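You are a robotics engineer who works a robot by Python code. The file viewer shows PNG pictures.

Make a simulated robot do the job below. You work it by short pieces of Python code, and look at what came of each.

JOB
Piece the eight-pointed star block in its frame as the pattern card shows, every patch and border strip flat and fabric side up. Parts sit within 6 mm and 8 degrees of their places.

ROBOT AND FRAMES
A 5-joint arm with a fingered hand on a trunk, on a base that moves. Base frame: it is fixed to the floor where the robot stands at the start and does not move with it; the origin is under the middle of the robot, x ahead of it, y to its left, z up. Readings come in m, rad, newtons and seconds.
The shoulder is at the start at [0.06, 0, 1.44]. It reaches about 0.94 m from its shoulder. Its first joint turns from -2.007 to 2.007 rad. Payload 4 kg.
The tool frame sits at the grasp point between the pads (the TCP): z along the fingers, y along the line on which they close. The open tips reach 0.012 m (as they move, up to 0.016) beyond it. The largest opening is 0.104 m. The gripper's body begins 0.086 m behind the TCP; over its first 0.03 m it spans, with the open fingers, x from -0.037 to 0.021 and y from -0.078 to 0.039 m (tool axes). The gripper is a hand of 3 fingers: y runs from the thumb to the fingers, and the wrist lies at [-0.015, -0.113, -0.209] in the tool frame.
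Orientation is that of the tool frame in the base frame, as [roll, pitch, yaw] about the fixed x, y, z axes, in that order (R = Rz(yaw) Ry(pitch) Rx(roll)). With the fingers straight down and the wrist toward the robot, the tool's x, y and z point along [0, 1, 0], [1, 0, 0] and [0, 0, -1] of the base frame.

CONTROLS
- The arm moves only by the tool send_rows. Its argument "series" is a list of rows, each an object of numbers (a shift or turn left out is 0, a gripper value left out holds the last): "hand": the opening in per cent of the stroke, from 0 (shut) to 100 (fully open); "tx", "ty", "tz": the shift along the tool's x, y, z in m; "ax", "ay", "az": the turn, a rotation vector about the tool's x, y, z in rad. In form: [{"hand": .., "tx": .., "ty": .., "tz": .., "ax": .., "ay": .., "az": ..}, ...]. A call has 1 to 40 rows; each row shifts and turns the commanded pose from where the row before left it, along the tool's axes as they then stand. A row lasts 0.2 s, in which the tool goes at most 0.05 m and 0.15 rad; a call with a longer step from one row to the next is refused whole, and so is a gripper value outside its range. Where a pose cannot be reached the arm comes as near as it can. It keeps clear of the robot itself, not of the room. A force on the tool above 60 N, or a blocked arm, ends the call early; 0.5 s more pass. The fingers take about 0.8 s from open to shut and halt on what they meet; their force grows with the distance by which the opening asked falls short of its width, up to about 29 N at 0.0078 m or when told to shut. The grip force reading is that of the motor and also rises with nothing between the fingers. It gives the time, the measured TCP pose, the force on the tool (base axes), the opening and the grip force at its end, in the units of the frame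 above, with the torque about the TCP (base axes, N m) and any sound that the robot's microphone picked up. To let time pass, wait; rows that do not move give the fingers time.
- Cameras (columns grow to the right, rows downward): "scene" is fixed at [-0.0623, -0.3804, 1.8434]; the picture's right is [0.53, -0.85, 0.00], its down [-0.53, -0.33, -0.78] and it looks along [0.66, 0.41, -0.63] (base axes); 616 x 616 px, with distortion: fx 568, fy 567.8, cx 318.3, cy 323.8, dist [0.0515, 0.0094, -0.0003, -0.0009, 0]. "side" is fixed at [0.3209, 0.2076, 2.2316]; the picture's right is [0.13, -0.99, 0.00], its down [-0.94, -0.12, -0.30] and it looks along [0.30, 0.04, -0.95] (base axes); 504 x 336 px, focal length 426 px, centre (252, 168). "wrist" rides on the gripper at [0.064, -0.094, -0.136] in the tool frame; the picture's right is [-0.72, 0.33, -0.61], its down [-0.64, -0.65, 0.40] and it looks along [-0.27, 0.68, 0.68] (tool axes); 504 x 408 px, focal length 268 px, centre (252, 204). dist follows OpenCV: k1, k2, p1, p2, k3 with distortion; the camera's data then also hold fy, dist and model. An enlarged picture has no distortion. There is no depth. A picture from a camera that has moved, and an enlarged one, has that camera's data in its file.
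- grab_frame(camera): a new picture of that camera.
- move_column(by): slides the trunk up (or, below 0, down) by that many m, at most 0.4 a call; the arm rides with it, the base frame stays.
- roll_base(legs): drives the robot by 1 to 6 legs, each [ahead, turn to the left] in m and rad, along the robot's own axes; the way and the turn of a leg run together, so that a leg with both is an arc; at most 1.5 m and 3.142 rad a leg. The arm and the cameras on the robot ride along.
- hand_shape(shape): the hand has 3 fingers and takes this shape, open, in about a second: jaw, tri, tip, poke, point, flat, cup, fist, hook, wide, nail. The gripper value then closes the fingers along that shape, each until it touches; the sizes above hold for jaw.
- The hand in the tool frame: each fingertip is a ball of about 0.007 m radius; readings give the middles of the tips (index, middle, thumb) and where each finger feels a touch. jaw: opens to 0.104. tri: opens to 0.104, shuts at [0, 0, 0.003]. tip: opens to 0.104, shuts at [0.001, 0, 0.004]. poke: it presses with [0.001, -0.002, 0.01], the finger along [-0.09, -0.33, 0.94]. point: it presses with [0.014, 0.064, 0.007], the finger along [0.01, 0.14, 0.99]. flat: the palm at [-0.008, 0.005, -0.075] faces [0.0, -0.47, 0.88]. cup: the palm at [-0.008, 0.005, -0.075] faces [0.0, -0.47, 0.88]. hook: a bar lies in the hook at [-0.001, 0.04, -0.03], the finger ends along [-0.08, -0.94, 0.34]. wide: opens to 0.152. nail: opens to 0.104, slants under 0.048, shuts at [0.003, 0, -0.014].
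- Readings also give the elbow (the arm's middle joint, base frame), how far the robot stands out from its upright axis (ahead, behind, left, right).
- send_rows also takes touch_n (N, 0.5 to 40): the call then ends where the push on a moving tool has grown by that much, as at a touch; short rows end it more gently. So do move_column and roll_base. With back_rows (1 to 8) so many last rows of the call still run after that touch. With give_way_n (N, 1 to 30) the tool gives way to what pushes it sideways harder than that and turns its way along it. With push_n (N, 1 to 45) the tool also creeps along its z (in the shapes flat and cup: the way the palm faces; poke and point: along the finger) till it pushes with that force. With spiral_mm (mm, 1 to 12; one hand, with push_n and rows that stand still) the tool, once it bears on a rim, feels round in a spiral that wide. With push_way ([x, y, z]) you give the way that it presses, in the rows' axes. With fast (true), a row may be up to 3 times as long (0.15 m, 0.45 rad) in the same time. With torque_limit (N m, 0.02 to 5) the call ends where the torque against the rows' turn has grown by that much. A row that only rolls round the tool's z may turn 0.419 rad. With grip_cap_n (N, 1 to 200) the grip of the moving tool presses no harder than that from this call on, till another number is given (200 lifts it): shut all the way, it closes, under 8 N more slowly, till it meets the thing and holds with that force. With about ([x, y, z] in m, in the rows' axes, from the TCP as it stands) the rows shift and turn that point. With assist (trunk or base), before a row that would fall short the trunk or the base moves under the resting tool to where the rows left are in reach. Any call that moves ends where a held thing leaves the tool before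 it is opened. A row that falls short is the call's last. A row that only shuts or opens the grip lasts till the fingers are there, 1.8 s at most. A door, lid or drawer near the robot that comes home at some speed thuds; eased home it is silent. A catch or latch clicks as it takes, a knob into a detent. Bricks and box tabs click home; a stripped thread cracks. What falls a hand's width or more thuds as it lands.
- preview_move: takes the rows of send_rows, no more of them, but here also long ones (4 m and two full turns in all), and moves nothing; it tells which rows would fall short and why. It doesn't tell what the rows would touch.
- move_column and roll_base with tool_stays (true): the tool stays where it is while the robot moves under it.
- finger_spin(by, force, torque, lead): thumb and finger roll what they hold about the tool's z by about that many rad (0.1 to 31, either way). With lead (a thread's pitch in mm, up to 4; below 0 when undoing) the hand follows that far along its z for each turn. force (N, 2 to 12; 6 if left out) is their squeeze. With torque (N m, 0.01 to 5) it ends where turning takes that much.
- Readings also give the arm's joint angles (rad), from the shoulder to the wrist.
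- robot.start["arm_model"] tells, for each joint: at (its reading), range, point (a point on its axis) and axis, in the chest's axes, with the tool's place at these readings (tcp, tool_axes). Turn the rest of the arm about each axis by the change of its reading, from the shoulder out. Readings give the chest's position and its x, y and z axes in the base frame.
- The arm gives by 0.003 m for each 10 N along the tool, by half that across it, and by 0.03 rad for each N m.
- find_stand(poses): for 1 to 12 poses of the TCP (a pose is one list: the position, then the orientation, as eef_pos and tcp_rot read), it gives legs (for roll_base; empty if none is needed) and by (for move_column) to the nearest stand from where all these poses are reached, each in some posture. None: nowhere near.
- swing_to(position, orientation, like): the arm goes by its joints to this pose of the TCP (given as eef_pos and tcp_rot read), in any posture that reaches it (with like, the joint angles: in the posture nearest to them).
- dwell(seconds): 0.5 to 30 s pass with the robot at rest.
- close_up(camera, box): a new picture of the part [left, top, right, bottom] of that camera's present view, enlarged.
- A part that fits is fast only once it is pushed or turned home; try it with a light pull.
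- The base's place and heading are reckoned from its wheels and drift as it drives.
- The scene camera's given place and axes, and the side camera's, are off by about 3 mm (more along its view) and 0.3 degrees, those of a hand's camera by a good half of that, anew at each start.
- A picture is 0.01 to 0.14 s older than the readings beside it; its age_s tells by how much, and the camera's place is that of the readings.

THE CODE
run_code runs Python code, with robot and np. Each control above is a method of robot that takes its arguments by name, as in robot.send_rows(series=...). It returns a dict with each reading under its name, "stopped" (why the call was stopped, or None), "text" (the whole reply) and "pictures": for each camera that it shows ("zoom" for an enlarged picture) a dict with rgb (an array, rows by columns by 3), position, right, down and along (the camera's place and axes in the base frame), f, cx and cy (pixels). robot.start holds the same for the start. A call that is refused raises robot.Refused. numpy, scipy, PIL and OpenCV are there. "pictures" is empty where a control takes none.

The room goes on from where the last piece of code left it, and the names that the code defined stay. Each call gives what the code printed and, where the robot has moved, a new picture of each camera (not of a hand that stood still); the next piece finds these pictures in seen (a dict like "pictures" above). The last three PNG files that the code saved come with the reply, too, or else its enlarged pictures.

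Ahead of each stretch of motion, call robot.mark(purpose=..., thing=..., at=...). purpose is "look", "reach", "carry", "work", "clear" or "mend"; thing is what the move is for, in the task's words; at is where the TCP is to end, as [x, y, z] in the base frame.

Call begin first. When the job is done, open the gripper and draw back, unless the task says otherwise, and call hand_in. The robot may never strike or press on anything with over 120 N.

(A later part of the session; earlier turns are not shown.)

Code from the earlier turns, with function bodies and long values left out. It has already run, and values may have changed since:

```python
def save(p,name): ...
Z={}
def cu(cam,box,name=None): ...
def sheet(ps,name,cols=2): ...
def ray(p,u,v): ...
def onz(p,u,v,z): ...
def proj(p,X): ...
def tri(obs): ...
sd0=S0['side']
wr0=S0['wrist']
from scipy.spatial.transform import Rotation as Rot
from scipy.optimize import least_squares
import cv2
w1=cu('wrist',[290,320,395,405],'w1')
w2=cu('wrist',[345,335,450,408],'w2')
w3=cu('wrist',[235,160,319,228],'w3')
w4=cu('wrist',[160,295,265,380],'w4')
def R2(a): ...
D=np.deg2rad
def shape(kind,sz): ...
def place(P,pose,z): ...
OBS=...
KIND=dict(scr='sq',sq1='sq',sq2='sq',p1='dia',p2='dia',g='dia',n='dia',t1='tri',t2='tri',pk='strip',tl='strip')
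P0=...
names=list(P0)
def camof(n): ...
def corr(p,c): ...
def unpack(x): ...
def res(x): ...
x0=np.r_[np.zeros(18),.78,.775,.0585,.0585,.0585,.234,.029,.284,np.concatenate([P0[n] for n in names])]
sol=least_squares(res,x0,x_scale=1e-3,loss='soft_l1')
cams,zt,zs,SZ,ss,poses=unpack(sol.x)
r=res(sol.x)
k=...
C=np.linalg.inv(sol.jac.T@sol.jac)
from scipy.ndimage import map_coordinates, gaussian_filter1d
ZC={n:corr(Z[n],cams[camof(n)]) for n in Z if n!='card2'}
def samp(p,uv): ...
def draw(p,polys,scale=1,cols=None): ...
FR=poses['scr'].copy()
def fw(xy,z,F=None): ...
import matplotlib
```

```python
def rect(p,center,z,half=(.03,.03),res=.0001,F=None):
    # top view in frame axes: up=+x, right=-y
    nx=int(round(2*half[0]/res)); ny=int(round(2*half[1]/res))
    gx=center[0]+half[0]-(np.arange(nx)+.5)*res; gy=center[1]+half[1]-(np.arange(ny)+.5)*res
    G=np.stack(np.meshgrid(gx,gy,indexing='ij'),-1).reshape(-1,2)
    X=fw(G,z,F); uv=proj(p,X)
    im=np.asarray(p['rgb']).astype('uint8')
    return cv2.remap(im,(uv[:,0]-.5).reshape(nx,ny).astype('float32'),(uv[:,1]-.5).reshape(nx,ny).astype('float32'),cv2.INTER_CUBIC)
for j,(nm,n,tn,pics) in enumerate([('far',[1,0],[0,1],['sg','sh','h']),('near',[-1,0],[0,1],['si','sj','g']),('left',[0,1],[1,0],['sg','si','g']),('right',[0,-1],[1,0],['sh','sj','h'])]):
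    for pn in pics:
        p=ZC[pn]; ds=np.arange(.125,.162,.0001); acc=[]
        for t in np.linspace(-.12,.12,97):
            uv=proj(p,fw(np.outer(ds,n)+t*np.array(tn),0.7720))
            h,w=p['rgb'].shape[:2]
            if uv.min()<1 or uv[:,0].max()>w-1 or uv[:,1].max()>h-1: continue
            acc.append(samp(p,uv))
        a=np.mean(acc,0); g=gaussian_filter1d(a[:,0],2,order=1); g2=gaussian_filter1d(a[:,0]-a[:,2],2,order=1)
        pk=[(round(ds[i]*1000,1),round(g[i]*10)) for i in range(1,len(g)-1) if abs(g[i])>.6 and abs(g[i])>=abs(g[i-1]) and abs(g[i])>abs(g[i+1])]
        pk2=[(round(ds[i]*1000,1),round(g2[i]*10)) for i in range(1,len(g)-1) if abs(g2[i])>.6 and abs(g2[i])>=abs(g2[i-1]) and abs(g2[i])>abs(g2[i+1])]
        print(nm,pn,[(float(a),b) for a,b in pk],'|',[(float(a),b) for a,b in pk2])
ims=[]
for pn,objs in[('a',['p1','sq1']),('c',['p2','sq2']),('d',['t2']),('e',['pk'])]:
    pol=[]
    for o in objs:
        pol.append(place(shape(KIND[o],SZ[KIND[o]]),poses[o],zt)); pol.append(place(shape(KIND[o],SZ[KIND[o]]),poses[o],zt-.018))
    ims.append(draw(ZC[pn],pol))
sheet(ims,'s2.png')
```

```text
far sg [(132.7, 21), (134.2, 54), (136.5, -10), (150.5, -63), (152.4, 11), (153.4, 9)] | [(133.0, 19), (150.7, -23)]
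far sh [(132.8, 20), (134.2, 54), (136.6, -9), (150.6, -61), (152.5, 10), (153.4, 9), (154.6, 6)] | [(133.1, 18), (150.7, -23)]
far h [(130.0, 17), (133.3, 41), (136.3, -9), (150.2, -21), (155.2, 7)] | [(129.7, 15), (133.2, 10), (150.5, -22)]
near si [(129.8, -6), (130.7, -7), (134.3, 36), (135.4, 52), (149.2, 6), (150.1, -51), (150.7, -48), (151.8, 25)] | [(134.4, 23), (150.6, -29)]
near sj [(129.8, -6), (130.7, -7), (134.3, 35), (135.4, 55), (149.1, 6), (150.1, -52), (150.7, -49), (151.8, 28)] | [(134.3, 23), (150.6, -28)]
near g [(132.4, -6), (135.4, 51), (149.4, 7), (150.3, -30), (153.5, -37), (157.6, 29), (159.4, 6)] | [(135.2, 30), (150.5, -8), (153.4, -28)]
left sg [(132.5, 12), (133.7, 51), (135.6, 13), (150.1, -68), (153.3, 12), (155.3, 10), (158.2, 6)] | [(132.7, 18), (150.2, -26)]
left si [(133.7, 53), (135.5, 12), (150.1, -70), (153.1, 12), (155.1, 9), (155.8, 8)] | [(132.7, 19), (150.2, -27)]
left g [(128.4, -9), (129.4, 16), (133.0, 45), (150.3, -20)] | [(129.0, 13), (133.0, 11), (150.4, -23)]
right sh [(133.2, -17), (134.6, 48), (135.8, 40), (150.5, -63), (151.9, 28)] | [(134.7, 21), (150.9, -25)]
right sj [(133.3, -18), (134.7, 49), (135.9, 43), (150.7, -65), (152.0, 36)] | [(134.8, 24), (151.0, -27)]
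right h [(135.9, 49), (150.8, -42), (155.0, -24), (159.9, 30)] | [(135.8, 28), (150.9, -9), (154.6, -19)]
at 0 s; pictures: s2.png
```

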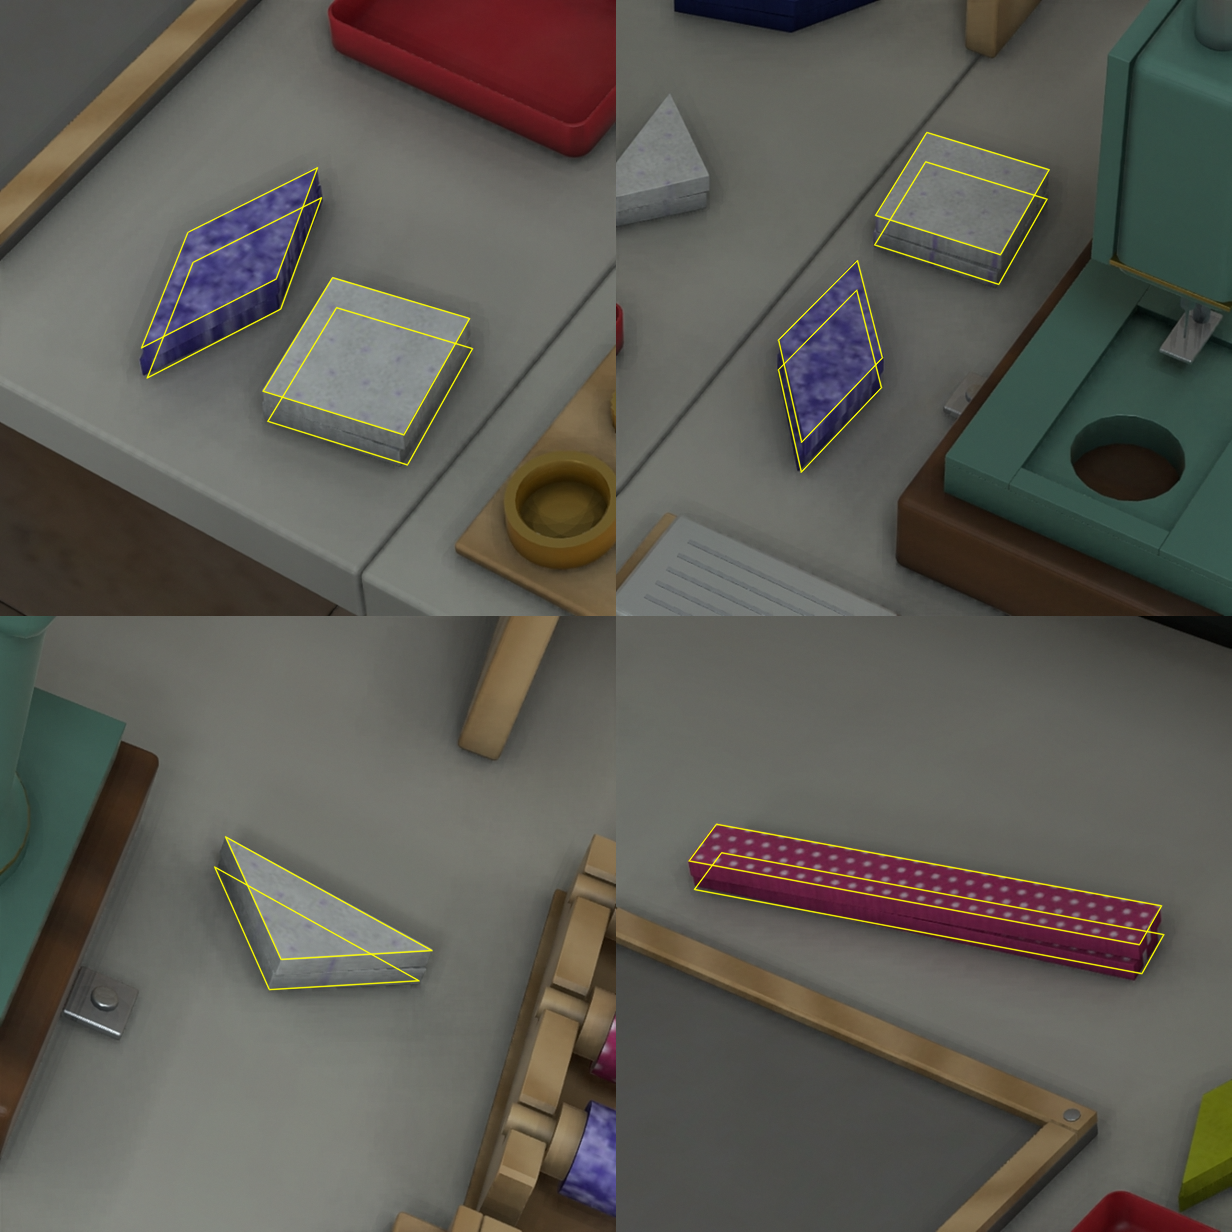

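```python
AM=robot.start['arm_model']
JI=[0,1,3,5,6]
Q0=np.array(AM['at'])[JI]; PT=np.array(AM['point'])[JI]; AX=np.array(AM['axis'])[JI]; AX/=np.linalg.norm(AX,axis=1)[:,None]
QR=np.array(AM['range'])[JI]
Rt0=Rot.from_matrix(np.array(AM['tool_axes']).T).as_matrix(); pt0=np.array(AM['tcp'])
def fk(q,pts=False):
    Rm=np.eye(3); t=np.zeros(3); J=[]
    for i in range(5):
        J.append(Rm@PT[i]+t)
        Ri=Rot.from_rotvec(AX[i]*(q[i]-Q0[i])).as_matrix()
        t=t+Rm@(PT[i]-Ri@PT[i]); Rm=Rm@Ri
    return (Rm@pt0+t,Rm@Rt0,J) if pts else (Rm@pt0+t,Rm@Rt0)
WT=Rt0.T@(PT[3]-pt0); AT=Rt0.T@AX[4]
L1=np.linalg.norm(PT[2]-PT[1]); L2=np.linalg.norm(PT[3]-PT[2])
print(WT,AT,L1,L2, Rt0.T@(PT[4]-pt0))
def Rtool(psi,a,b=0):
    y=np.array([np.cos(psi),np.sin(psi),0]); z=np.array([0,0,-1.]); x=np.cross(y,z)
    return np.c_[x,y,z]@Rot.from_rotvec([0,a,0]).as_matrix() if b==0 else np.c_[x,y,z]@Rot.from_rotvec([b,0,0]).as_matrix()@Rot.from_rotvec([0,a,0]).as_matrix()
def eul(Rm): return Rot.from_matrix(Rm).as_euler('xyz')
def delta(a): return np.arctan2(AT[2]*np.sin(a),AT[1])
def a_of(dl): return np.arcsin(np.clip(np.tan(dl)*AT[1]/AT[2],-1,1))   # alpha-psi = dl
for nm,p,al in [('navy11',[1.0155,.2747,.776],11),('navy25',[1.0155,.2747,.776],25),('navy31',[1.0155,.2747,.776],31),('navy40',[1.0155,.2747,.776],40),('navy50',[1.0155,.2747,.776],50),('c-30',[.673,.53,.772],-30),('c-40',[.673,.53,.772],-40),('c-50',[.673,.53,.772],-50),('c-70',[.673,.53,.772],-70),('c55',[.673,.53,.772],55),('c70',[.673,.53,.772],70)]:
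    try:
        r=robot.find_stand(poses=[list(p)+list(eul(Rtool(D(al),0)))]); print(nm,r['text'])
    except Exception as e: print(nm,'EXC',e)
```

```text
[-0.0151 -0.1135 -0.2093] [0.     0.6018 0.7987] 0.3414441389158701 0.3566079780375083 [-0.0151 -0.0714 -0.1533]
navy11 legs: [[0.0, 0.321], [0.2372, 0.0], [0.0, 0.202]]
by: -0.4
navy25 legs: [[0.0, -0.244], [0.3092, 0.0], [0.0, 0.506]]
by: -0.4
navy31 legs: [[0.0, -0.38], [0.4039, 0.0], [0.0, 1.428]]
by: -0.4
navy40 legs: [[0.0, -0.321], [0.4743, 0.0], [0.0, -0.202]]
by: -0.4
navy50 legs: None
by: None
c-30 legs: None
by: None
c-40 legs: None
by: None
c-50 legs: None
by: None
c-70 legs: None
by: None
c55 legs: None
by: None
c70 legs: None
by: None
at 0 s; pictures: scene, wrist, side
```

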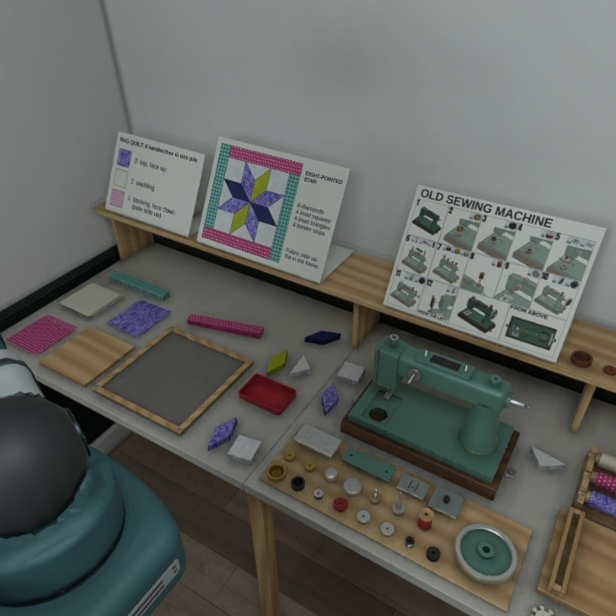

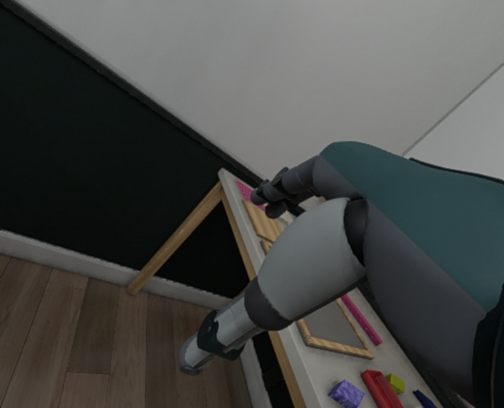

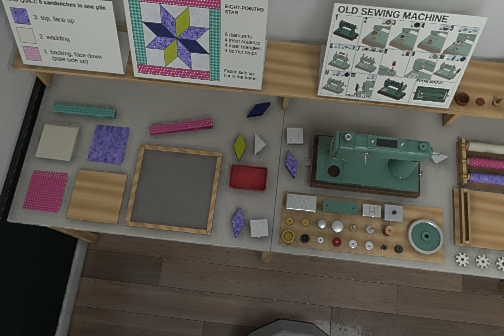

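```python
o1=cu('scene',[300,240,540,480],'o1'); o2=cu('side',[250,75,470,222],'so2')
o3=cu('scene',[440,340,616,560],'o3'); o4=cu('side',[380,90,504,260],'so4')
sheet([o1,cv2.resize(np.asarray(o2['rgb']),None,fx=1,fy=1),o3,o4],'s1.png')
for n in('o1','so2','o3','so4'): ZC[n]=corr(Z[n],cams[camof(n)]); print(Z[n]['rgb'].shape)
```

```text
(616, 616, 3)
(336, 504, 3)
(616, 616, 3)
(336, 504, 3)
at 0 s; pictures: s1.png
```

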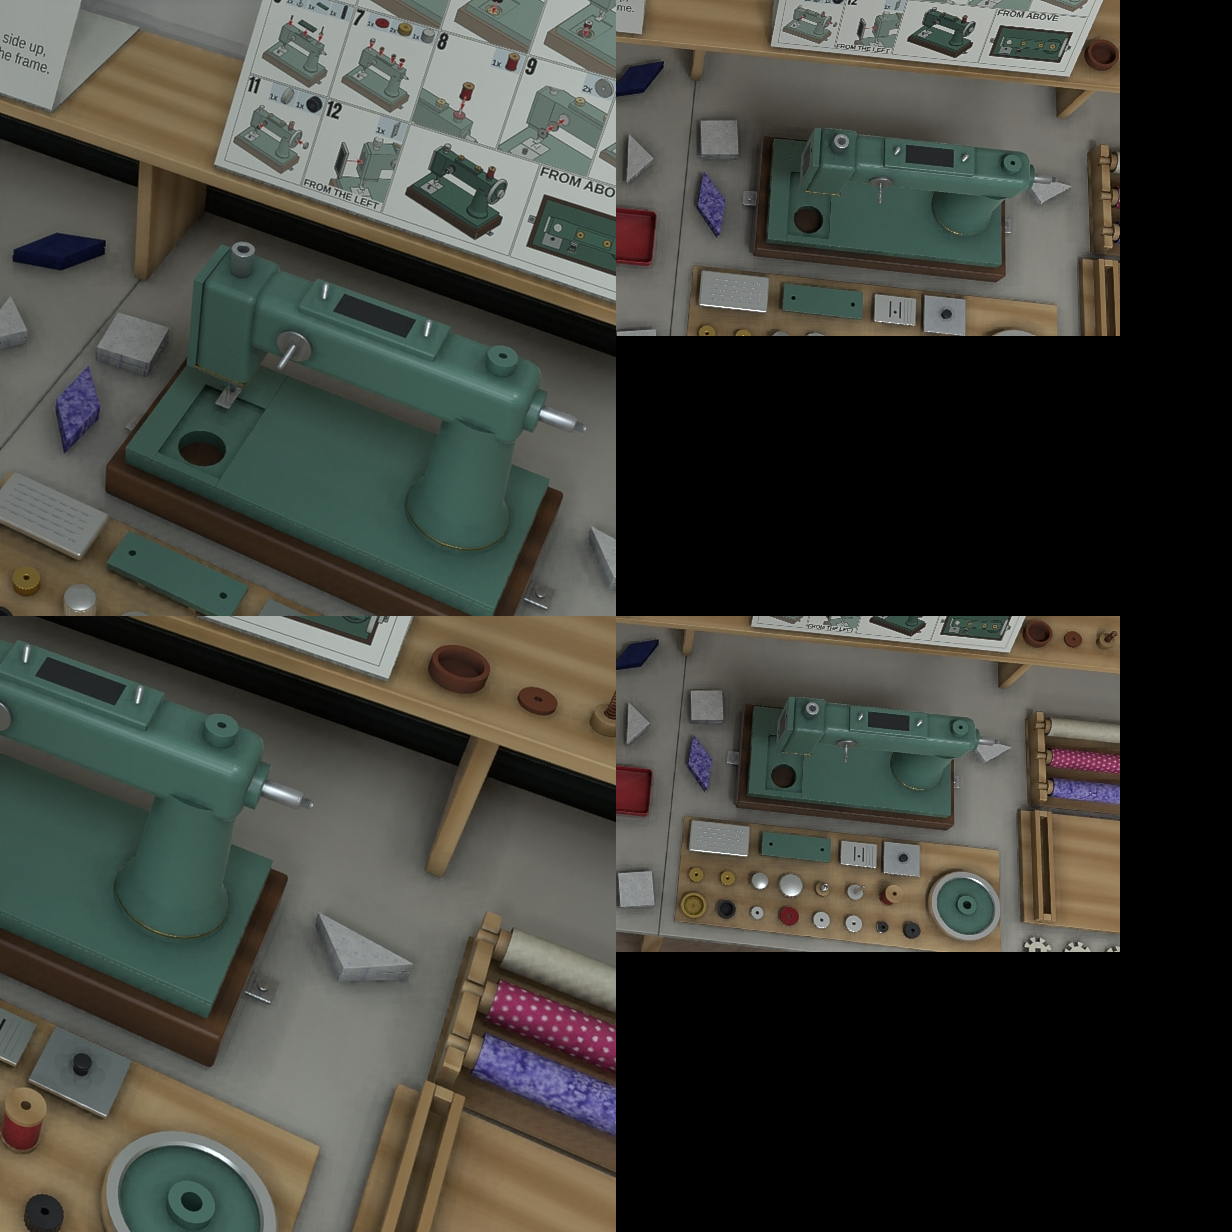

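```python
def tc(*o): 
    X,e=tri([(ZC[a],u,v) for a,u,v in o]); return X,np.round(e,4)
print('knob top',tc(('o1',242,249),('so2',841-616,141)))
print('right knob',tc(('o1',503,356),('so2',1012-616,161)))
print('shaft tip',tc(('o1',586,428),('so2',1057-616,180)))
print('head NL top',tc(('o1',196,279),('so2',808-616,163)))
print('head NL bot',tc(('o1',190,364),('so2',800-616,192)))
print('bed NL',tc(('o1',128,446),('so2',767-616,236)))
print('bed NR',tc(('o3',209,993-616),('so2',1002-616,255)))
print('bed FR',tc(('o3',272,862-616)),onz(ZC['o3'],272,862-616,.81))
print('base NL',tc(('o1',107,466),('so2',754-616,250)))
print('base NR',tc(('o3',214,1040-616),('so2',1004-616,274)))
print('base FR',onz(ZC['o3'],287,876-616,.787))
print('bracket foot',tc(('o1',142,281),('so2',696-616,80)))
print('bracket2 foot',tc(('o3',436,876-616),('so2',1062-616,118)))
print('poster BL',tc(('o1',215,164),('so2',772-616,46)))
print('poster BR',tc(('o3',390,678-616),('so2',1070-616,75)))
print('rack FL post',tc(('o3',492,917-616),('so4',1040-616,713-616)))
print('rack NL post',tc(('o3',457,1050-616),('so4',1040-616,795-616)))
print('slot NL',tc(('o3',425,1085-616),('so4',1034-616,811-616)))
print('spool',tc(('o3',26,1105-616),('so4',895-616,893-616)))
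print('tension pin',tc(('o1',279,367),('so2',880-616,203)))
for z in(.88,.90,.92): print('shelf edge',z,onz(ZC['o1'],60,117,z),onz(ZC['so2'],30,44,z))
print('tray',tc(('h',1180-616,946-616),('sh',935-504,178)), onz(ZC['sc'],255,595-336,.776),onz(ZC['a'],580,125,.776))
print('wadding',onz(ZC['f'],834-616,341,.762),onz(ZC['sf'],735-504,910-672,.762))
```

```text
knob top (array([ 0.8393, -0.0171,  1.028 ]), array([0.0001, 0.0001]))
right knob (array([ 0.8476, -0.2482,  1.012 ]), array([0.0002, 0.0002]))
shaft tip (array([ 0.845 , -0.3247,  0.9729]), array([0.0002, 0.0002]))
head NL top (array([0.8187, 0.0168, 0.992 ]), array([0.0023, 0.0023]))
head NL bot (array([0.8094, 0.011 , 0.8985]), array([0.0018, 0.0018]))
bed NL (array([0.7617, 0.044 , 0.8147]), array([0.0001, 0.0001]))
bed NR (array([ 0.7749, -0.3047,  0.8174]), array([0.0041, 0.0041]))
bed FR (array([ 1.0363, -0.2947,  0.7031]), array([0.])) [ 0.9329 -0.3031  0.81  ]
base NL (array([0.7448, 0.0582, 0.7937]), array([0.0018, 0.0018]))
base NR (array([ 0.7549, -0.3191,  0.7911]), array([0.0025, 0.0025]))
base FR [ 0.9466 -0.3167  0.787 ]
bracket foot (array([1.0348, 0.1778, 0.7535]), array([0., 0.]))
bracket2 foot (array([ 1.0454, -0.425 ,  0.7555]), array([0.0001, 0.0001]))
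poster BL (array([0.9898, 0.0815, 0.9848]), array([0.0003, 0.0003]))
poster BR (array([ 1.0015, -0.3388,  0.9825]), array([0.0001, 0.0001]))
rack FL post (array([ 0.9846, -0.4732,  0.7959]), array([0.0008, 0.0008]))
rack NL post (array([ 0.8291, -0.4733,  0.8005]), array([0.0044, 0.0044]))
slot NL (array([ 0.7992, -0.464 ,  0.7886]), array([0.0002, 0.0002]))
spool (array([ 0.6168, -0.2202,  0.8035]), array([0.0005, 0.0005]))
tension pin (array([ 0.7797, -0.0859,  0.9717]), array([0.0003, 0.0003]))
shelf edge 0.88 [1.1052 0.3298 0.88  ] [1.024  0.2634 0.88  ]
shelf edge 0.9 [1.0808 0.315  0.9   ] [1.0136 0.2626 0.9   ]
shelf edge 0.92 [1.0565 0.3002 0.92  ] [1.0032 0.2617 0.92  ]
tray (array([0.7848, 0.3426, 0.7768]), array([0.0009, 0.0009])) [0.7882 0.2146 0.776 ] [0.7102 0.2154 0.776 ]
wadding [0.8669 0.9265 0.762 ] [0.8696 0.9288 0.762 ]
at 0 s; pictures: none, as the robot has not moved
```

```python
sdc=corr(sd0,cams['side'])
print('leg foot',onz(sdc,267,262.5,0),onz(sdc,263.5,261,0),onz(sdc,271,262,0),'leg2',onz(sdc,95,241,0),'wall',onz(sdc,82,250,0),onz(sdc,64,335,0))
print('edge',onz(sdc,8,221,.759),onz(sdc,270,252,.759),onz(sdc,500,277,.759))
lib=r'''
import numpy as np
from scipy.optimize import brentq, minimize
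deg=np.rad2deg
def wrap(a): return (a+np.pi)%(2*np.pi)-np.pi
def Rz(a): return Rot.from_rotvec([0,0,a]).as_matrix()
def upd(r):
    global ST
    ST=dict(p=np.array(r['eef_pos']),R=Rot.from_euler('xyz',r['tcp_rot']).as_matrix(),r=r,q=np.array(r['joint angles'])[JI],base=np.array(r['robot x, y, heading']),chest=np.array(r['chest position']),CA=np.array(r['chest axes']).T)
    ST['S']=ST['chest']+ST['CA']@PT[1]
    return r
# W maps the wheel-reckoned frame to the room: X_room = Rz(W[2]) X + W[:2]
def o2w(X): return np.asarray(X,float)@Rz(W[2]).T+np.r_[W[:2],0]
def w2o(X): return (np.asarray(X,float)-np.r_[W[:2],0])@Rz(W[2])
def cur(): return o2w(ST['p']),Rz(W[2])@ST['R']
def basew():
    b=ST['base']; return np.r_[o2w([b[0],b[1],0])[:2],b[2]+W[2]]
def Sw(): return o2w(ST['S'])
def shoulder(b,z=None): return np.array([b[0]+.06*np.cos(b[2]),b[1]+.06*np.sin(b[2]),ST['S'][2] if z is None else z])
def RH(a,flip=False): return Rtool(-delta(a)+(np.pi if flip else 0),a)
def onman(S,p,H):
    w=H@WT; d=p[:2]-S[:2]; r=np.hypot(*d)
    al=np.arctan2(d[1],d[0])+np.arcsin(np.clip(w[1]/r,-1,1)); return Rz(al)@H,al
def Hof(Rm,S,p):
    w=p+Rm@WT; al=np.arctan2(w[1]-S[1],w[0]-S[0]); H=Rz(-al)@Rm
    ax=H@AT; t=ax.copy(); t[1]=0; t/=np.linalg.norm(t)
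    return Rot.from_rotvec(np.cross(ax,t)).as_matrix()@H
def psi_of(Rm): return np.arctan2(Rm[1,1],Rm[0,1])
def tilt_for(S,p,psi):
    f=lambda a: wrap(psi_of(onman(S,p,RH(a))[0])-psi)
    try: return brentq(f,-1.2,1.2)
    except Exception: return None
def H2pr(H):
    ax=H@AT; pit=np.arctan2(-ax[2],ax[0]); H0=pr2H(pit,0); v=Rot.from_matrix(H0.T@H).as_rotvec(); return np.array([pit,v@AT])
H00=Rtool(0,0); PIT0=np.arctan2(AT[2],AT[1])
def pr2H(pit,ro): return Rot.from_rotvec([0,pit-PIT0,0]).as_matrix()@H00@Rot.from_rotvec(AT*ro).as_matrix()
def arc(b,d,t):
    k=d*np.sinc(t/(2*np.pi)); return np.array([b[0]+k*np.cos(b[2]+t/2),b[1]+k*np.sin(b[2]+t/2),b[2]+t])
def track(b,legs,n=10):
    out=[]
    for d,t in legs:
        out+=[arc(b,d*s,t*s) for s in np.linspace(0,1,n+1)[1:]]; b=out[-1]
    return np.array(out)
LEGS=np.array([[.51,.17],[.53,1.06]]); YWALL=1.13
def bclear(B):
    B=np.atleast_2d(B); c,s=np.cos(B[:,2]),np.sin(B[:,2]); out=[]
    for L in LEGS:
        dx,dy=L[0]-B[:,0],L[1]-B[:,1]; lx,ly=c*dx+s*dy,-s*dx+c*dy
        out.append(np.minimum(np.hypot(dx,dy)-.29,np.hypot(np.maximum(abs(lx)-.12,0),np.maximum(abs(ly)-.328,0)))-.03)
    out.append(YWALL-B[:,1]-np.maximum(.29,abs(s)*.12+abs(c)*.328))
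    out.append(XMAX+.025-B[:,0]); out.append(B[:,0]+.08)
    return np.min(out,0)
'''
exec(lib)
W=np.zeros(3); XMAX=.20
upd(robot.start)
print(ST['S'],H2pr(Hof(ST['R'],ST['S'],ST['p'])),ST['q'])
ZT=0.759; TH=.009; ZF=.7655
SZ=dict(dia=[.0579],sq=[.0585],tri=[.0574],strip=[.2350,.0304])
s_=.060; rd=s_*np.cos(D(22.5)); hb=s_*(1+1/np.sqrt(2)); bw=.032
TG={}
for k in range(8):
    th=D(22.5+45*k); TG['k%d'%k]=np.array([rd*np.cos(th),rd*np.sin(th),th])
for nm,sx,sy in[('FL',1,1),('NL',-1,1),('NR',-1,-1),('FR',1,-1)]: TG['sq'+nm]=np.array([sx*(hb-s_/2),sy*(hb-s_/2),0])
for nm,th in[('F',0),('L',90),('N',180),('R',-90)]:
    rr=hb-s_/np.sqrt(2)/3; TG['tri'+nm]=np.array([rr*np.cos(D(th)),rr*np.sin(D(th)),D(th+180)])
for nm,th in[('F',0),('L',90),('N',180),('R',-90)]:
    TG['st'+nm]=np.r_[R2(D(th))@np.array([hb+bw/2,-bw/2]),D(th+90)]
def tgw(t):
    t=TG[t] if isinstance(t,str) else t
    return np.r_[fw(t[:2],0)[0,:2],t[2]+FR[2]]
# which stands serve pick p1 and place k0/k4 ?
for tg in('k0','k4'):
    T=tgw(tg); pp=np.r_[poses['p1'][:2],.775]; psi=poses['p1'][2]-D(67.5); psq=psi+D(23.57)-poses['p1'][2]
    for sx in(0.0,.05,.1,.15,.2):
        def f(sy):
            S=np.array([sx,sy,1.1]); a=tilt_for(S,pp,psi)
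            return wrap(psi_of(onman(S,np.r_[T[:2],.772],RH(a))[0])-psq)
        out=[]
        ys=np.arange(.45,1.0,.01); v=[]
        for y in ys:
            try: v.append(f(y))
            except Exception: v.append(np.nan)
        print(tg,sx,[(round(y,2),round(deg(e),1),round(deg(tilt_for(np.array([sx,y,1.1]),pp,psi)))) for y,e in zip(ys[::7].tolist(),v[::7]) if np.isfinite(e)].__repr__().replace('np.float64',''))
```

```text
leg foot [0.5322 0.159  0.    ] [0.5373 0.1778 0.    ] [0.5374 0.139  0.    ] leg2 [0.5224 1.0611 0.    ] wall [0.4682 1.1166 0.    ] [0.056  1.0999 0.    ]
edge [0.4818 1.0884 0.759 ] [0.4969 0.1697 0.759 ] [ 0.5169 -0.6043  0.759 ]
[ 0.0589 -0.0009  1.44  ] [0.426  0.0497] [-1.232  1.745  2.255 -2.004  0.049]
k0 0.0 [(0.45, (0.4), 59), (0.52, (1.0), 44), (0.59, (1.0), 35), (0.66, (0.5), 29), (0.73, (-0.3), 24), (0.8, (-1.3), 20), (0.87, (-2.5), 17), (0.94, (-3.7), 14)]
k0 0.05 [(0.45, (2.5), 54), (0.52, (3.0), 40), (0.59, (2.9), 32), (0.66, (2.3), 26), (0.73, (1.3), 21), (0.8, (-0.0), 17), (0.87, (-1.5), 14), (0.94, (-3.0), 12)]
k0 0.1 [(0.45, (4.9), 49), (0.52, (5.5), 36), (0.59, (5.2), 28), (0.66, (4.3), 23), (0.73, (2.9), 18), (0.8, (1.3), 15), (0.87, (-0.5), 12), (0.94, (-2.2), 10)]
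k0 0.15 [(0.45, (7.8), 44), (0.52, (8.3), 32), (0.59, (7.8), 25), (0.66, (6.5), 20), (0.73, (4.7), 15), (0.8, (2.7), 12), (0.87, (0.6), 10), (0.94, (-1.4), 7)]
k0 0.2 [(0.45, (11.4), 39), (0.52, (11.7), 28), (0.59, (10.8), 21), (0.66, (9.0), 16), (0.73, (6.6), 13), (0.8, (4.1), 9), (0.87, (1.6), 7), (0.94, (-0.8), 5)]
k4 0.0 [(0.45, (-2.8), 59), (0.52, (-3.2), 44), (0.59, (-4.0), 35), (0.66, (-5.1), 29), (0.73, (-6.4), 24), (0.8, (-7.8), 20), (0.87, (-9.2), 17), (0.94, (-10.5), 14)]
k4 0.05 [(0.45, (-0.9), 54), (0.52, (-1.5), 40), (0.59, (-2.5), 32), (0.66, (-3.9), 26), (0.73, (-5.5), 21), (0.8, (-7.2), 17), (0.87, (-8.8), 14), (0.94, (-10.3), 12)]
k4 0.1 [(0.45, (1.3), 49), (0.52, (0.5), 36), (0.59, (-0.8), 28), (0.66, (-2.6), 23), (0.73, (-4.6), 18), (0.8, (-6.6), 15), (0.87, (-8.4), 12), (0.94, (-10.1), 10)]
k4 0.15 [(0.45, (3.9), 44), (0.52, (2.9), 32), (0.59, (1.0), 25), (0.66, (-1.2), 20), (0.73, (-3.7), 15), (0.8, (-6.0), 12), (0.87, (-8.1), 10), (0.94, (-10.0), 7)]
k4 0.2 [(0.45, (7.2), 39), (0.52, (5.7), 28), (0.59, (3.2), 21), (0.66, (0.2), 16), (0.73, (-2.8), 13), (0.8, (-5.6), 9), (0.87, (-8.0), 7), (0.94, (-10.1), 5)]
at 0 s; pictures: none, as the robot has not moved
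```

```python
lib2=r'''
LEGS=np.array([[.553,.16],[.543,1.06]]); YWALL=1.10
LOG=[]
def polyline(pts,blend=.03):
    pts=[np.array(p,float) for p in pts]; out=[pts[0]]
    for i in range(1,len(pts)-1):
        a,b,c=pts[i-1],pts[i],pts[i+1]; la,lc=np.linalg.norm(a-b),np.linalg.norm(c-b)
        if la<1e-6 or lc<1e-6: continue
        u=b+(a-b)*min(blend/la,.5); v=b+(c-b)*min(blend/lc,.5)
        out+=[(1-t)**2*u+2*t*(1-t)*b+t*t*v for t in np.linspace(0,1,9)]
    out.append(pts[-1]); out=np.array(out); s=np.r_[0,np.cumsum(np.linalg.norm(np.diff(out,axis=0),axis=1))]
    return out,s
def torows(poses_,hands=None,start=None):
    p0,R0=start if start is not None else cur(); rows=[]
    for i,(p,Rm) in enumerate(poses_):
        t=R0.T@(p-p0); a=Rot.from_matrix(R0.T@Rm).as_rotvec()
        row=dict(tx=float(t[0]),ty=float(t[1]),tz=float(t[2]),ax=float(a[0]),ay=float(a[1]),az=float(a[2]))
        if hands is not None and hands[i] is not None: row['hand']=float(np.clip(hands[i],0,100))
        rows.append(row); p0,R0=p,Rm
    return rows
def plan_path(wps,H=None,v=.035,w=.12,blend=.03,hr=(0,1),nmin=2,ease=True,pr1=None):
    p0,R0=cur(); S=Sw(); pr0=H2pr(Hof(R0,S,p0))
    if pr1 is None: pr1=pr0 if H is None else H2pr(H)
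    P,s=polyline([p0]+list(wps),blend)
    for n in range(nmin,41):
        u=np.arange(1,n+1)/n
        if ease: u=.35*u+.65*(.5-.5*np.cos(np.pi*u))
        ps=[]
        for x in u:
            p=np.array([np.interp(x*s[-1],s,P[:,k]) for k in range(3)]) if s[-1]>1e-7 else p0.copy()
            f=np.clip((x-hr[0])/(hr[1]-hr[0]),0,1)
            ps.append((p,onman(S,p,pr2H(*(pr0+f*(pr1-pr0))))[0]))
        rows=torows(ps)
        if max(np.linalg.norm([r['tx'],r['ty'],r['tz']]) for r in rows)<=v and max(np.linalg.norm([r['ax'],r['ay'],r['az']]) for r in rows)<=w: return ps,u
    raise Exception('too long')
def report(r,goal=None):
    p,Rm=cur(); s='t %.1f p %s gap %.4f grip %.1f F %s'%(r['t'],p,r['finger_gap'],r['gripper_force'],r['force'])
    if goal is not None: s+=' err mm %s deg %s'%(np.round((p-goal[0])*1000,1),np.round(deg(Rot.from_matrix(Rm@goal[1].T).as_rotvec()),2))
    if r['stopped']: s+=' STOP '+str(r['stopped'])
    for l in r['text'].split('\n'):
        if any(k in l for k in('sound','touch','short','heard')): s+=' | '+l
    print(s)
def move(wps,H=None,hand=None,handr=(0,1),v=.035,w=.12,blend=.03,hr=(0,1),nmin=2,ease=True,pr1=None,check=True,**kw):
    global HAND,GOAL
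    ps,u=plan_path(wps,H,v,w,blend,hr,nmin,ease,pr1)
    hands=None
    if hand is not None:
        hands=[hand if x>=handr[0] else None for x in u]; HAND=hand
    rows=torows(ps,hands)
    if check:
        t=robot.preview_move(series=rows)['text']
        if 'short' in t and 'no row' not in t.lower() and 'none' not in t.lower(): print('PREVIEW',t); raise Exception('falls short')
    r=upd(robot.send_rows(series=rows,**kw)); GOAL=ps[-1]; report(r,GOAL); LOG.append(r['t']); return r
def mark(purpose,thing,at): robot.mark(purpose=purpose,thing=thing,at=[float(x) for x in w2o(at)])
def pct(g): return g/.104*100
def drive(legs):
    r=upd(robot.roll_base(legs=[[float(a),float(b)] for a,b in legs])); report(r); print('base',basew()[:2],deg(basew()[2]),'out',r['stands out']); return r
'''
exec(lib2)
XMAX=.24
pp=np.r_[poses['p1'][:2],.775]; psi=poses['p1'][2]-D(67.5); T=tgw('k4'); psq=psi+D(23.57)-poses['p1'][2]
def f(h):
    b=track(np.zeros(3),[(0,h),(-dd,0)])[-1]; S=shoulder(b,1.1); a=tilt_for(S,pp,psi)
    return wrap(psi_of(onman(S,np.r_[T[:2],.772],RH(a))[0])-psq)
for dd in(.70,.72,.74):
    h=brentq(f,D(-112),D(-95)); b=track(np.zeros(3),[(0,h),(-dd,0)]); S=shoulder(b[-1],1.1); a=tilt_for(S,pp,psi)
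    print(dd,deg(h),b[-1],S,deg(a),deg(onman(S,pp,RH(a))[1]),bclear(b).min())
dd=.72; h=brentq(f,D(-112),D(-95)); legs0=[(0,h),(-dd,0)]; b1=track(np.zeros(3),legs0)[-1]; S1=shoulder(b1,1.1); a1=tilt_for(S1,pp,psi)
hov=np.r_[pp[:2],.85]
rel=Rz(-b1[2])@(hov-np.r_[b1[:2],0])+[0,0,.34]
print('rel',rel)
ps,u=plan_path([rel],RH(a1)); print(len(ps)); print(robot.preview_move(series=torows(ps))['text'])
```

```text
0.7 -103.49847729339665 [ 0.1634  0.6807 -1.8064] [0.1494 0.6223 1.1   ] 22.34661116298003 -40.896720195438924 0.08
0.72 -104.58712302955581 [ 0.1813  0.6968 -1.8254] [0.1662 0.6387 1.1   ] 20.004965240054286 -43.25299172252657 0.08
0.74 -105.79987644282419 [ 0.2015  0.712  -1.8466] [0.1851 0.6543 1.1   ] 17.69060340164706 -45.70830597876349 0.06351415269296598
rel [0.2917 0.4889 1.19  ]
14
would fall short: row 1, 2, 3, 4, 5, 6, 7, 8, 9, 10, 11, 12, 13, 14 (row 1: the arm would meet the robot's body; short by 0.01 m and 0.017 rad; another posture of the arm reaches the last pose; with assist the robot looks for a place from which the rows are in reach)
fingertips at the last pose, as now bent (base frame): [[0.335, 0.528, 1.189], [0.345, 0.516, 1.182], [0.245, 0.453, 1.188]]
at 0 s; pictures: scene, wrist, side
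```

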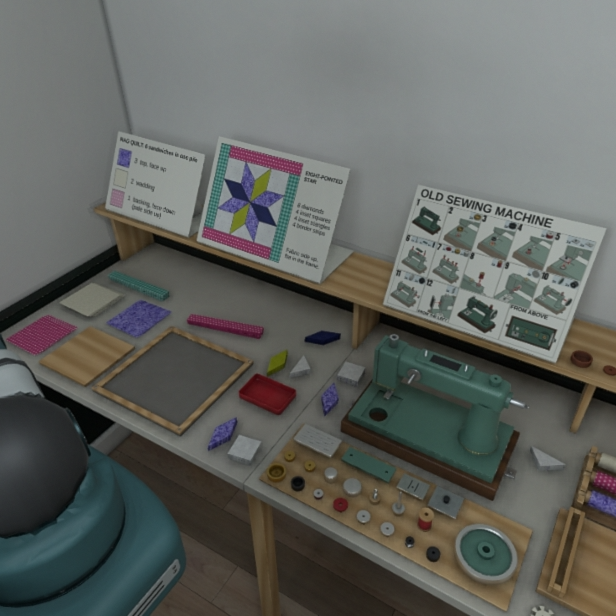

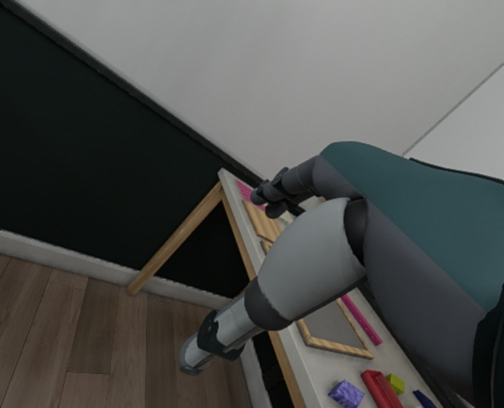

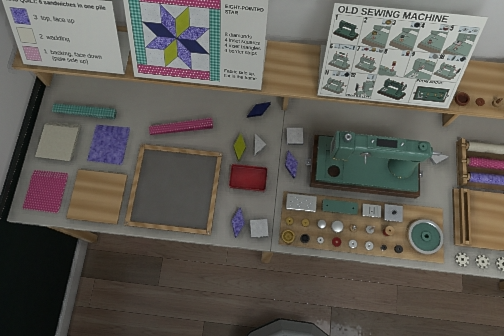

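```python
p0,R0=cur(); out=np.array([.332,.943,0])
for d,dz in((.1,-.02),(.12,0),(.15,-.03)):
    ps,u=plan_path([p0+out*d+[0,0,dz],rel],RH(a1),blend=.06,hr=(.2,1)); print(d,dz,len(ps),robot.preview_move(series=torows(ps))['text'])
```

```text
0.1 -0.02 16 every row is in reach
fingertips at the last pose, as now bent (base frame): [[0.335, 0.528, 1.189], [0.345, 0.516, 1.182], [0.245, 0.453, 1.188]]
0.12 0 16 every row is in reach
fingertips at the last pose, as now bent (base frame): [[0.335, 0.528, 1.189], [0.345, 0.516, 1.182], [0.245, 0.453, 1.188]]
0.15 -0.03 17 every row is in reach
fingertips at the last pose, as now bent (base frame): [[0.335, 0.528, 1.189], [0.345, 0.516, 1.182], [0.245, 0.453, 1.187]]
at 0 s; pictures: scene, wrist, side
```

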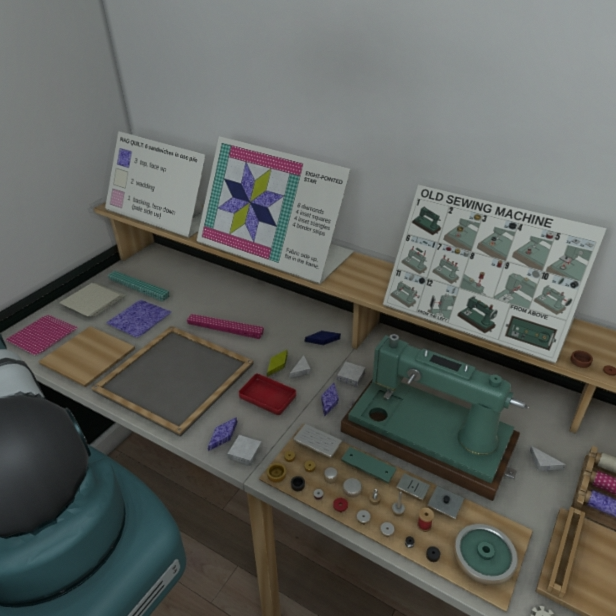

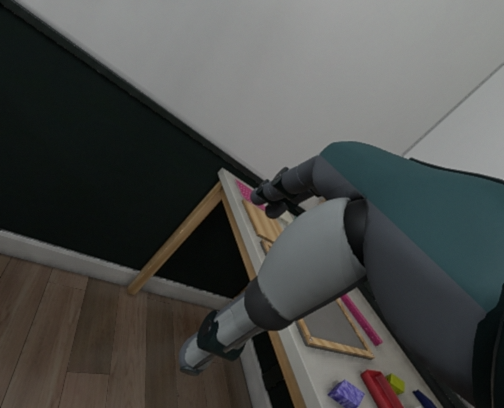

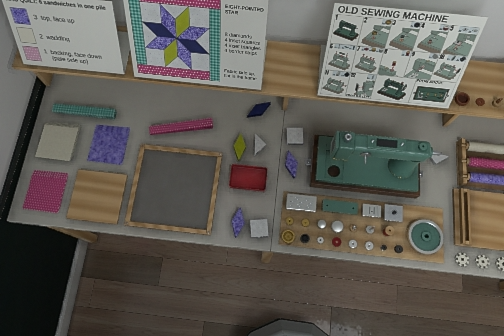

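```python
exec(lib2.replace("if 'short' in t and 'no row' not in t.lower() and 'none' not in t.lower()","if 'every row is in reach' not in t"))
mark('reach','purple diamond',hov)
r=upd(robot.hand_shape(shape='tip')); print(r['text'])
p0,R0=cur()
r=move([p0+out*.12,rel],RH(a1),hand=pct(.062),blend=.06,hr=(.2,1)); print(r['text'])
VIEWS=[]
def wview(boxes=None):
    r=robot.grab_frame(camera='wrist'); v=dict(full=r['pictures']['wrist'],p=ST['p'].copy(),R=ST['R'].copy(),tips=np.array(ST['r']['fingertips']),z=[])
    for b in (boxes if boxes is not None else [[x,y,x+168,y+136] for y in(0,136,272) for x in(0,168,336)]):
        v['z'].append(robot.close_up(camera='wrist',box=[int(t) for t in b])['pictures']['zoom'])
    return v
vA=wview()
r=upd(robot.move_column(by=-.34)); print(r['text'])
vB=wview()
sheet([vA['full'],vB['full']],'s1.png')
```

```text
t: 0.9
eef_pos: [0.1376, 0.274, 0.9564]
tcp_rot: [2.643, -0.044, 2.783]
force: [-0.3, 0.2, -0.1]
wrist_torque: [0.0, 0.02, 0.01]
finger_gap: 0.1033
gripper_force: 0.1
shape: tip
fingertips: [[0.0017, 0.0576, 0.0026], [-0.0086, -0.0034, -0.0426], [-0.0002, -0.0591, 0.0018]]
joint angles: [-1.232, 1.745, 0.0, 2.255, 0.0, -2.004, 0.049]
elbow: [0.1703, 0.307, 1.3446]
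trunk travel left (down, up): [-0.953, 0.037]
robot x, y, heading: [0.0019, -0.0001, -0.002]
stands out: [0.286, 0.286, 0.391, 0.326]
chest position: [-0.0011, -0.0006, 1.4399]
chest axes: [[1.0, 0.0, 0.0], [0.0, 1.0, -0.0002], [0.0, 0.0002, 1.0]]
t 4.6 p [0.2922 0.4891 1.1899] gap 0.0619 grip 0.1 F [-0.3, -0.8, -1.2] err mm [ 0.5  0.2 -0.1] deg [-0.09 -0.18  0.08]
t: 4.6
eef_pos: [0.2922, 0.4891, 1.1899]
tcp_rot: [3.14, -0.346, 2.216]
force: [-0.3, -0.8, -1.2]
wrist_torque: [-0.01, 0.01, -0.02]
finger_gap: 0.0619
gripper_force: 0.1
shape: tip
fingertips: [[-0.0003, 0.0367, 0.0044], [-0.0093, -0.0036, -0.0471], [0.0002, -0.0394, 0.0026]]
joint angles: [-1.068, 0.625, 0.0, 2.119, 0.0, -0.323, 0.539]
elbow: [0.1712, 0.2016, 1.6956]
joints allow a turn about the tool's z of: [0.0, 0.0]
trunk travel left (down, up): [-0.953, 0.037]
robot x, y, heading: [0.0019, -0.0001, -0.002]
stands out: [0.356, 0.286, 0.524, 0.326]
chest position: [-0.0011, -0.0006, 1.4399]
chest axes: [[1.0, 0.0, 0.0], [0.0, 1.0, -0.0002], [0.0, 0.0002, 1.0]]
t: 9.3
eef_pos: [0.2926, 0.4874, 0.8488]
tcp_rot: [3.141, -0.345, 2.215]
force: [-0.4, -0.9, 0.9]
wrist_torque: [-0.02, 0.0, 0.01]
finger_gap: 0.0619
gripper_force: 0.0
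shape: tip
fingertips: [[-0.0003, 0.0367, 0.0044], [-0.0093, -0.0036, -0.0471], [0.0002, -0.0394, 0.0026]]
joint angles: [-1.066, 0.625, 0.0, 2.117, 0.0, -0.321, 0.539]
elbow: [0.1712, 0.196, 1.3524]
trunk travel left (down, up): [-0.613, 0.377]
robot x, y, heading: [0.0019, -0.0001, -0.002]
stands out: [0.357, 0.286, 0.524, 0.326]
chest position: [0.0009, 0.001, 1.1005]
chest axes: [[1.0, 0.0, 0.0001], [0.0, 1.0, -0.0001], [-0.0001, 0.0001, 1.0]]
at 9 s; pictures: scene, wrist, side, s1.png
```

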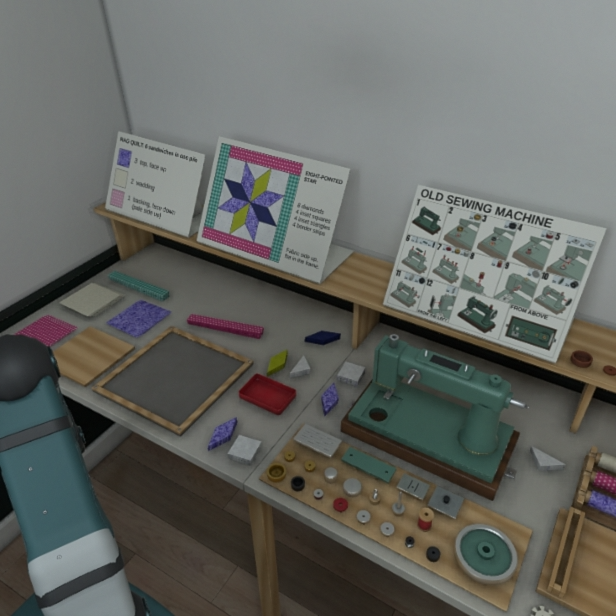

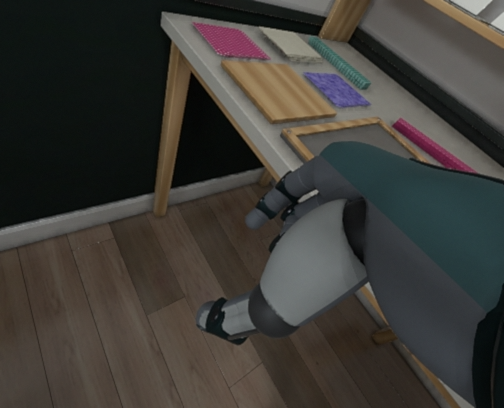

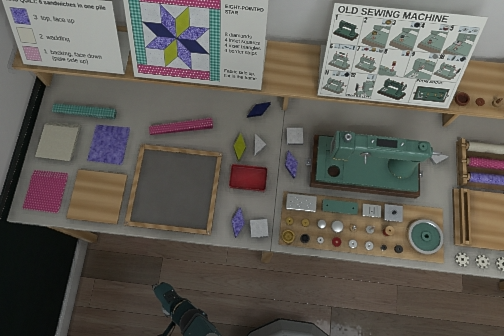

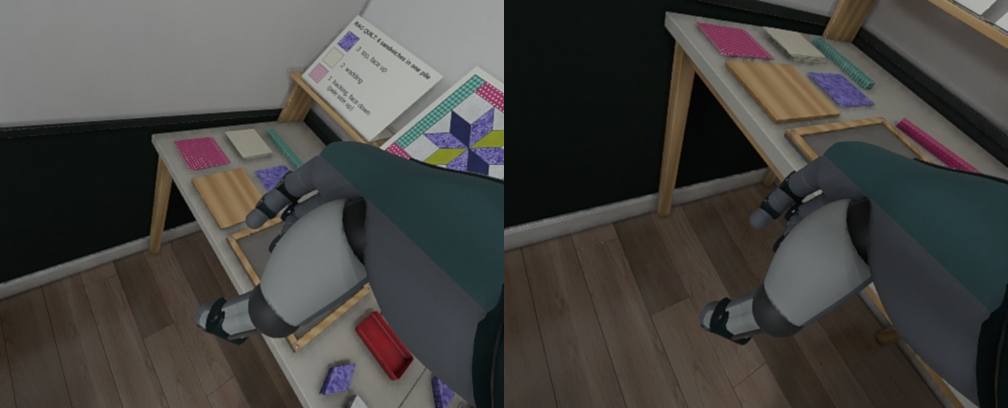

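```python
def sqr(h): return np.array([[h,h],[-h,h],[-h,-h],[h,-h]])
ZR=.7712
def model_polys(F=None):
    pol=[fw(sqr(.1505),ZR,F),fw(sqr(.1343),ZR,F)]
    for o in names[1:]: pol.append(place(shape(KIND[o],SZ[KIND[o]]),poses[o],.777))
    return pol
pol=model_polys()
sheet([draw(vA['z'][i],pol) for i in(4,7,8,1)]+[draw(vB['z'][i],pol) for i in(1,2)],'s1.png')
for v in(vA,vB):
    f=v['full']; print(v['R'].T@(f['position']-v['p']),v['R'].T@f['right'],v['R'].T@f['down'],v['R'].T@f['along'],f['f'],v['z'][0]['f'])
```

```text
[ 0.0629 -0.094  -0.1344] [-0.7182  0.3273 -0.6141] [-0.6417 -0.6529  0.4025] [-0.2693  0.6831  0.6789] 267.8 803.3
[ 0.0642 -0.0945 -0.1358] [-0.7204  0.3263 -0.612 ] [-0.6402 -0.6522  0.4058] [-0.2668  0.6842  0.6787] 267.8 803.3
at 9 s; pictures: s1.png
```

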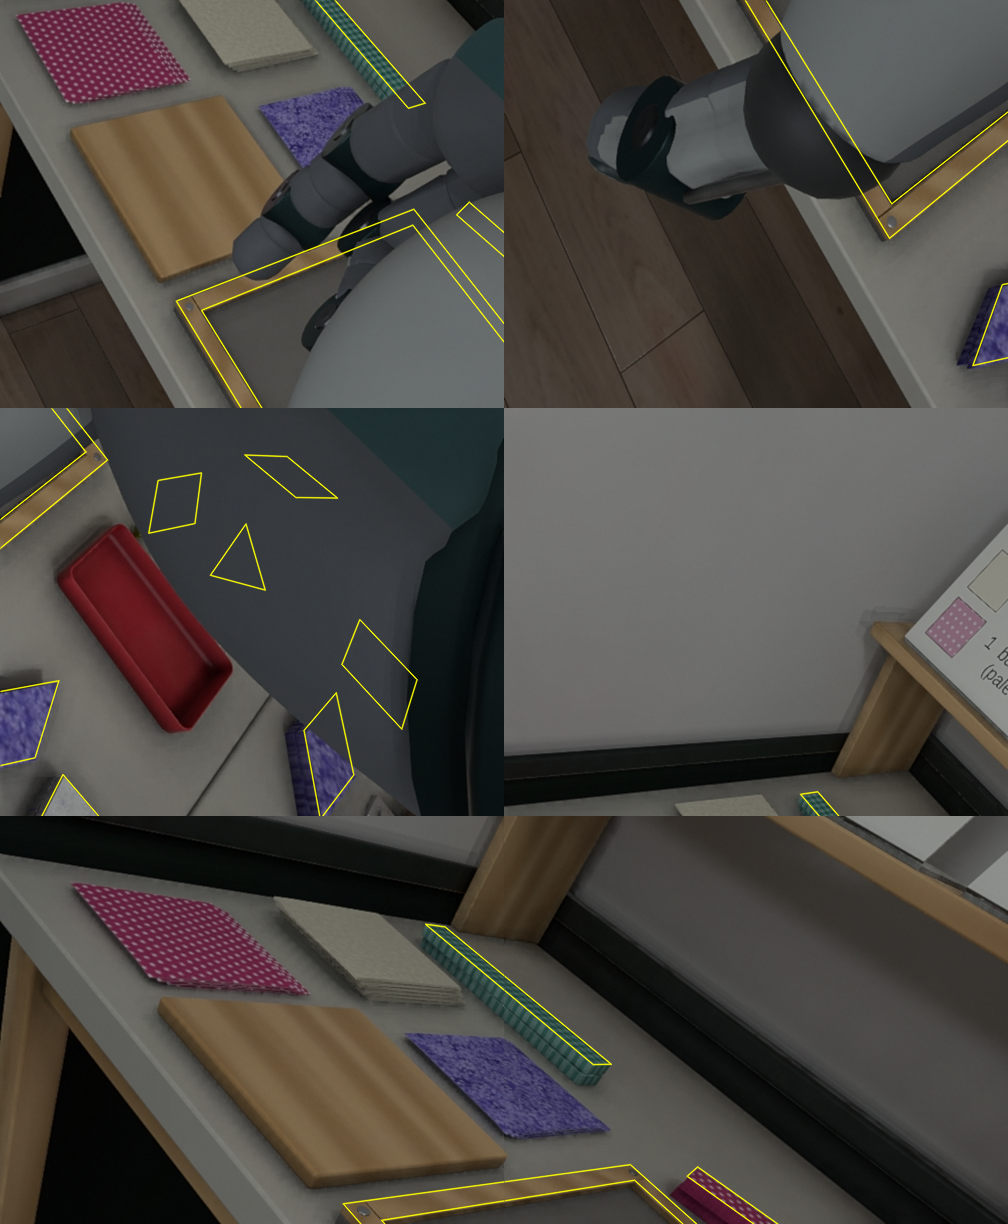

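```python
r=robot.grab_frame(camera='wrist'); print(r.keys(), r['text'])
f=r['pictures']['wrist']; print(f['position'],vB['full']['position'],seen['wrist']['position'])
R0_=Rot.from_euler('xyz',robot.start['tcp_rot']).as_matrix(); print(R0_.T@(wr0['position']-np.array(robot.start['eef_pos'])),R0_.T@wr0['right'],R0_.T@wr0['down'],R0_.T@wr0['along'])
def fkw(r):
    q=np.array(r['joint angles'])[JI]; p,Rm=fk(q); CA=np.array(r['chest axes']).T
    return CA@p+np.array(r['chest position']),CA@Rm
for rr in(robot.start,ST['r']):
    p,Rm=fkw(rr); print(p,rr['eef_pos'],eul(Rm),rr['tcp_rot'])
print(robot.preview_move(series=[dict(tx=0)])['text'])
print(ST['p']+ST['R']@np.array(ST['r']['fingertips']).T.T[0])
a=cu('side',[135,270,235,336]); save(a,'s1.png')
```

```text
dict_keys(['stopped', 'text', 'taken', 'pictures']) taken
[0.2082 0.4422 0.9983] [0.2082 0.4422 0.9983] [0.2082 0.4422 0.9983]
[ 0.0636 -0.0955 -0.135 ] [-0.7199  0.326  -0.6128] [-0.6403 -0.653   0.4046] [-0.2682  0.6837  0.6788]
[0.1375 0.2726 0.9557] [0.1376, 0.274, 0.9564] [ 2.6423 -0.0446  2.7826] [2.643, -0.044, 2.783]
[0.2948 0.4881 0.8501] [0.2926, 0.4874, 0.8488] [ 3.1414 -0.3454  2.2145] [3.141, -0.345, 2.215]
every row is in reach
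fingertips at the last pose, as now bent (base frame): [[0.321, 0.511, 0.846], [0.304, 0.466, 0.891], [0.261, 0.465, 0.847]]
[0.3212 0.5104 0.8446]
at 9 s; pictures: scene, wrist, side, s1.png
```

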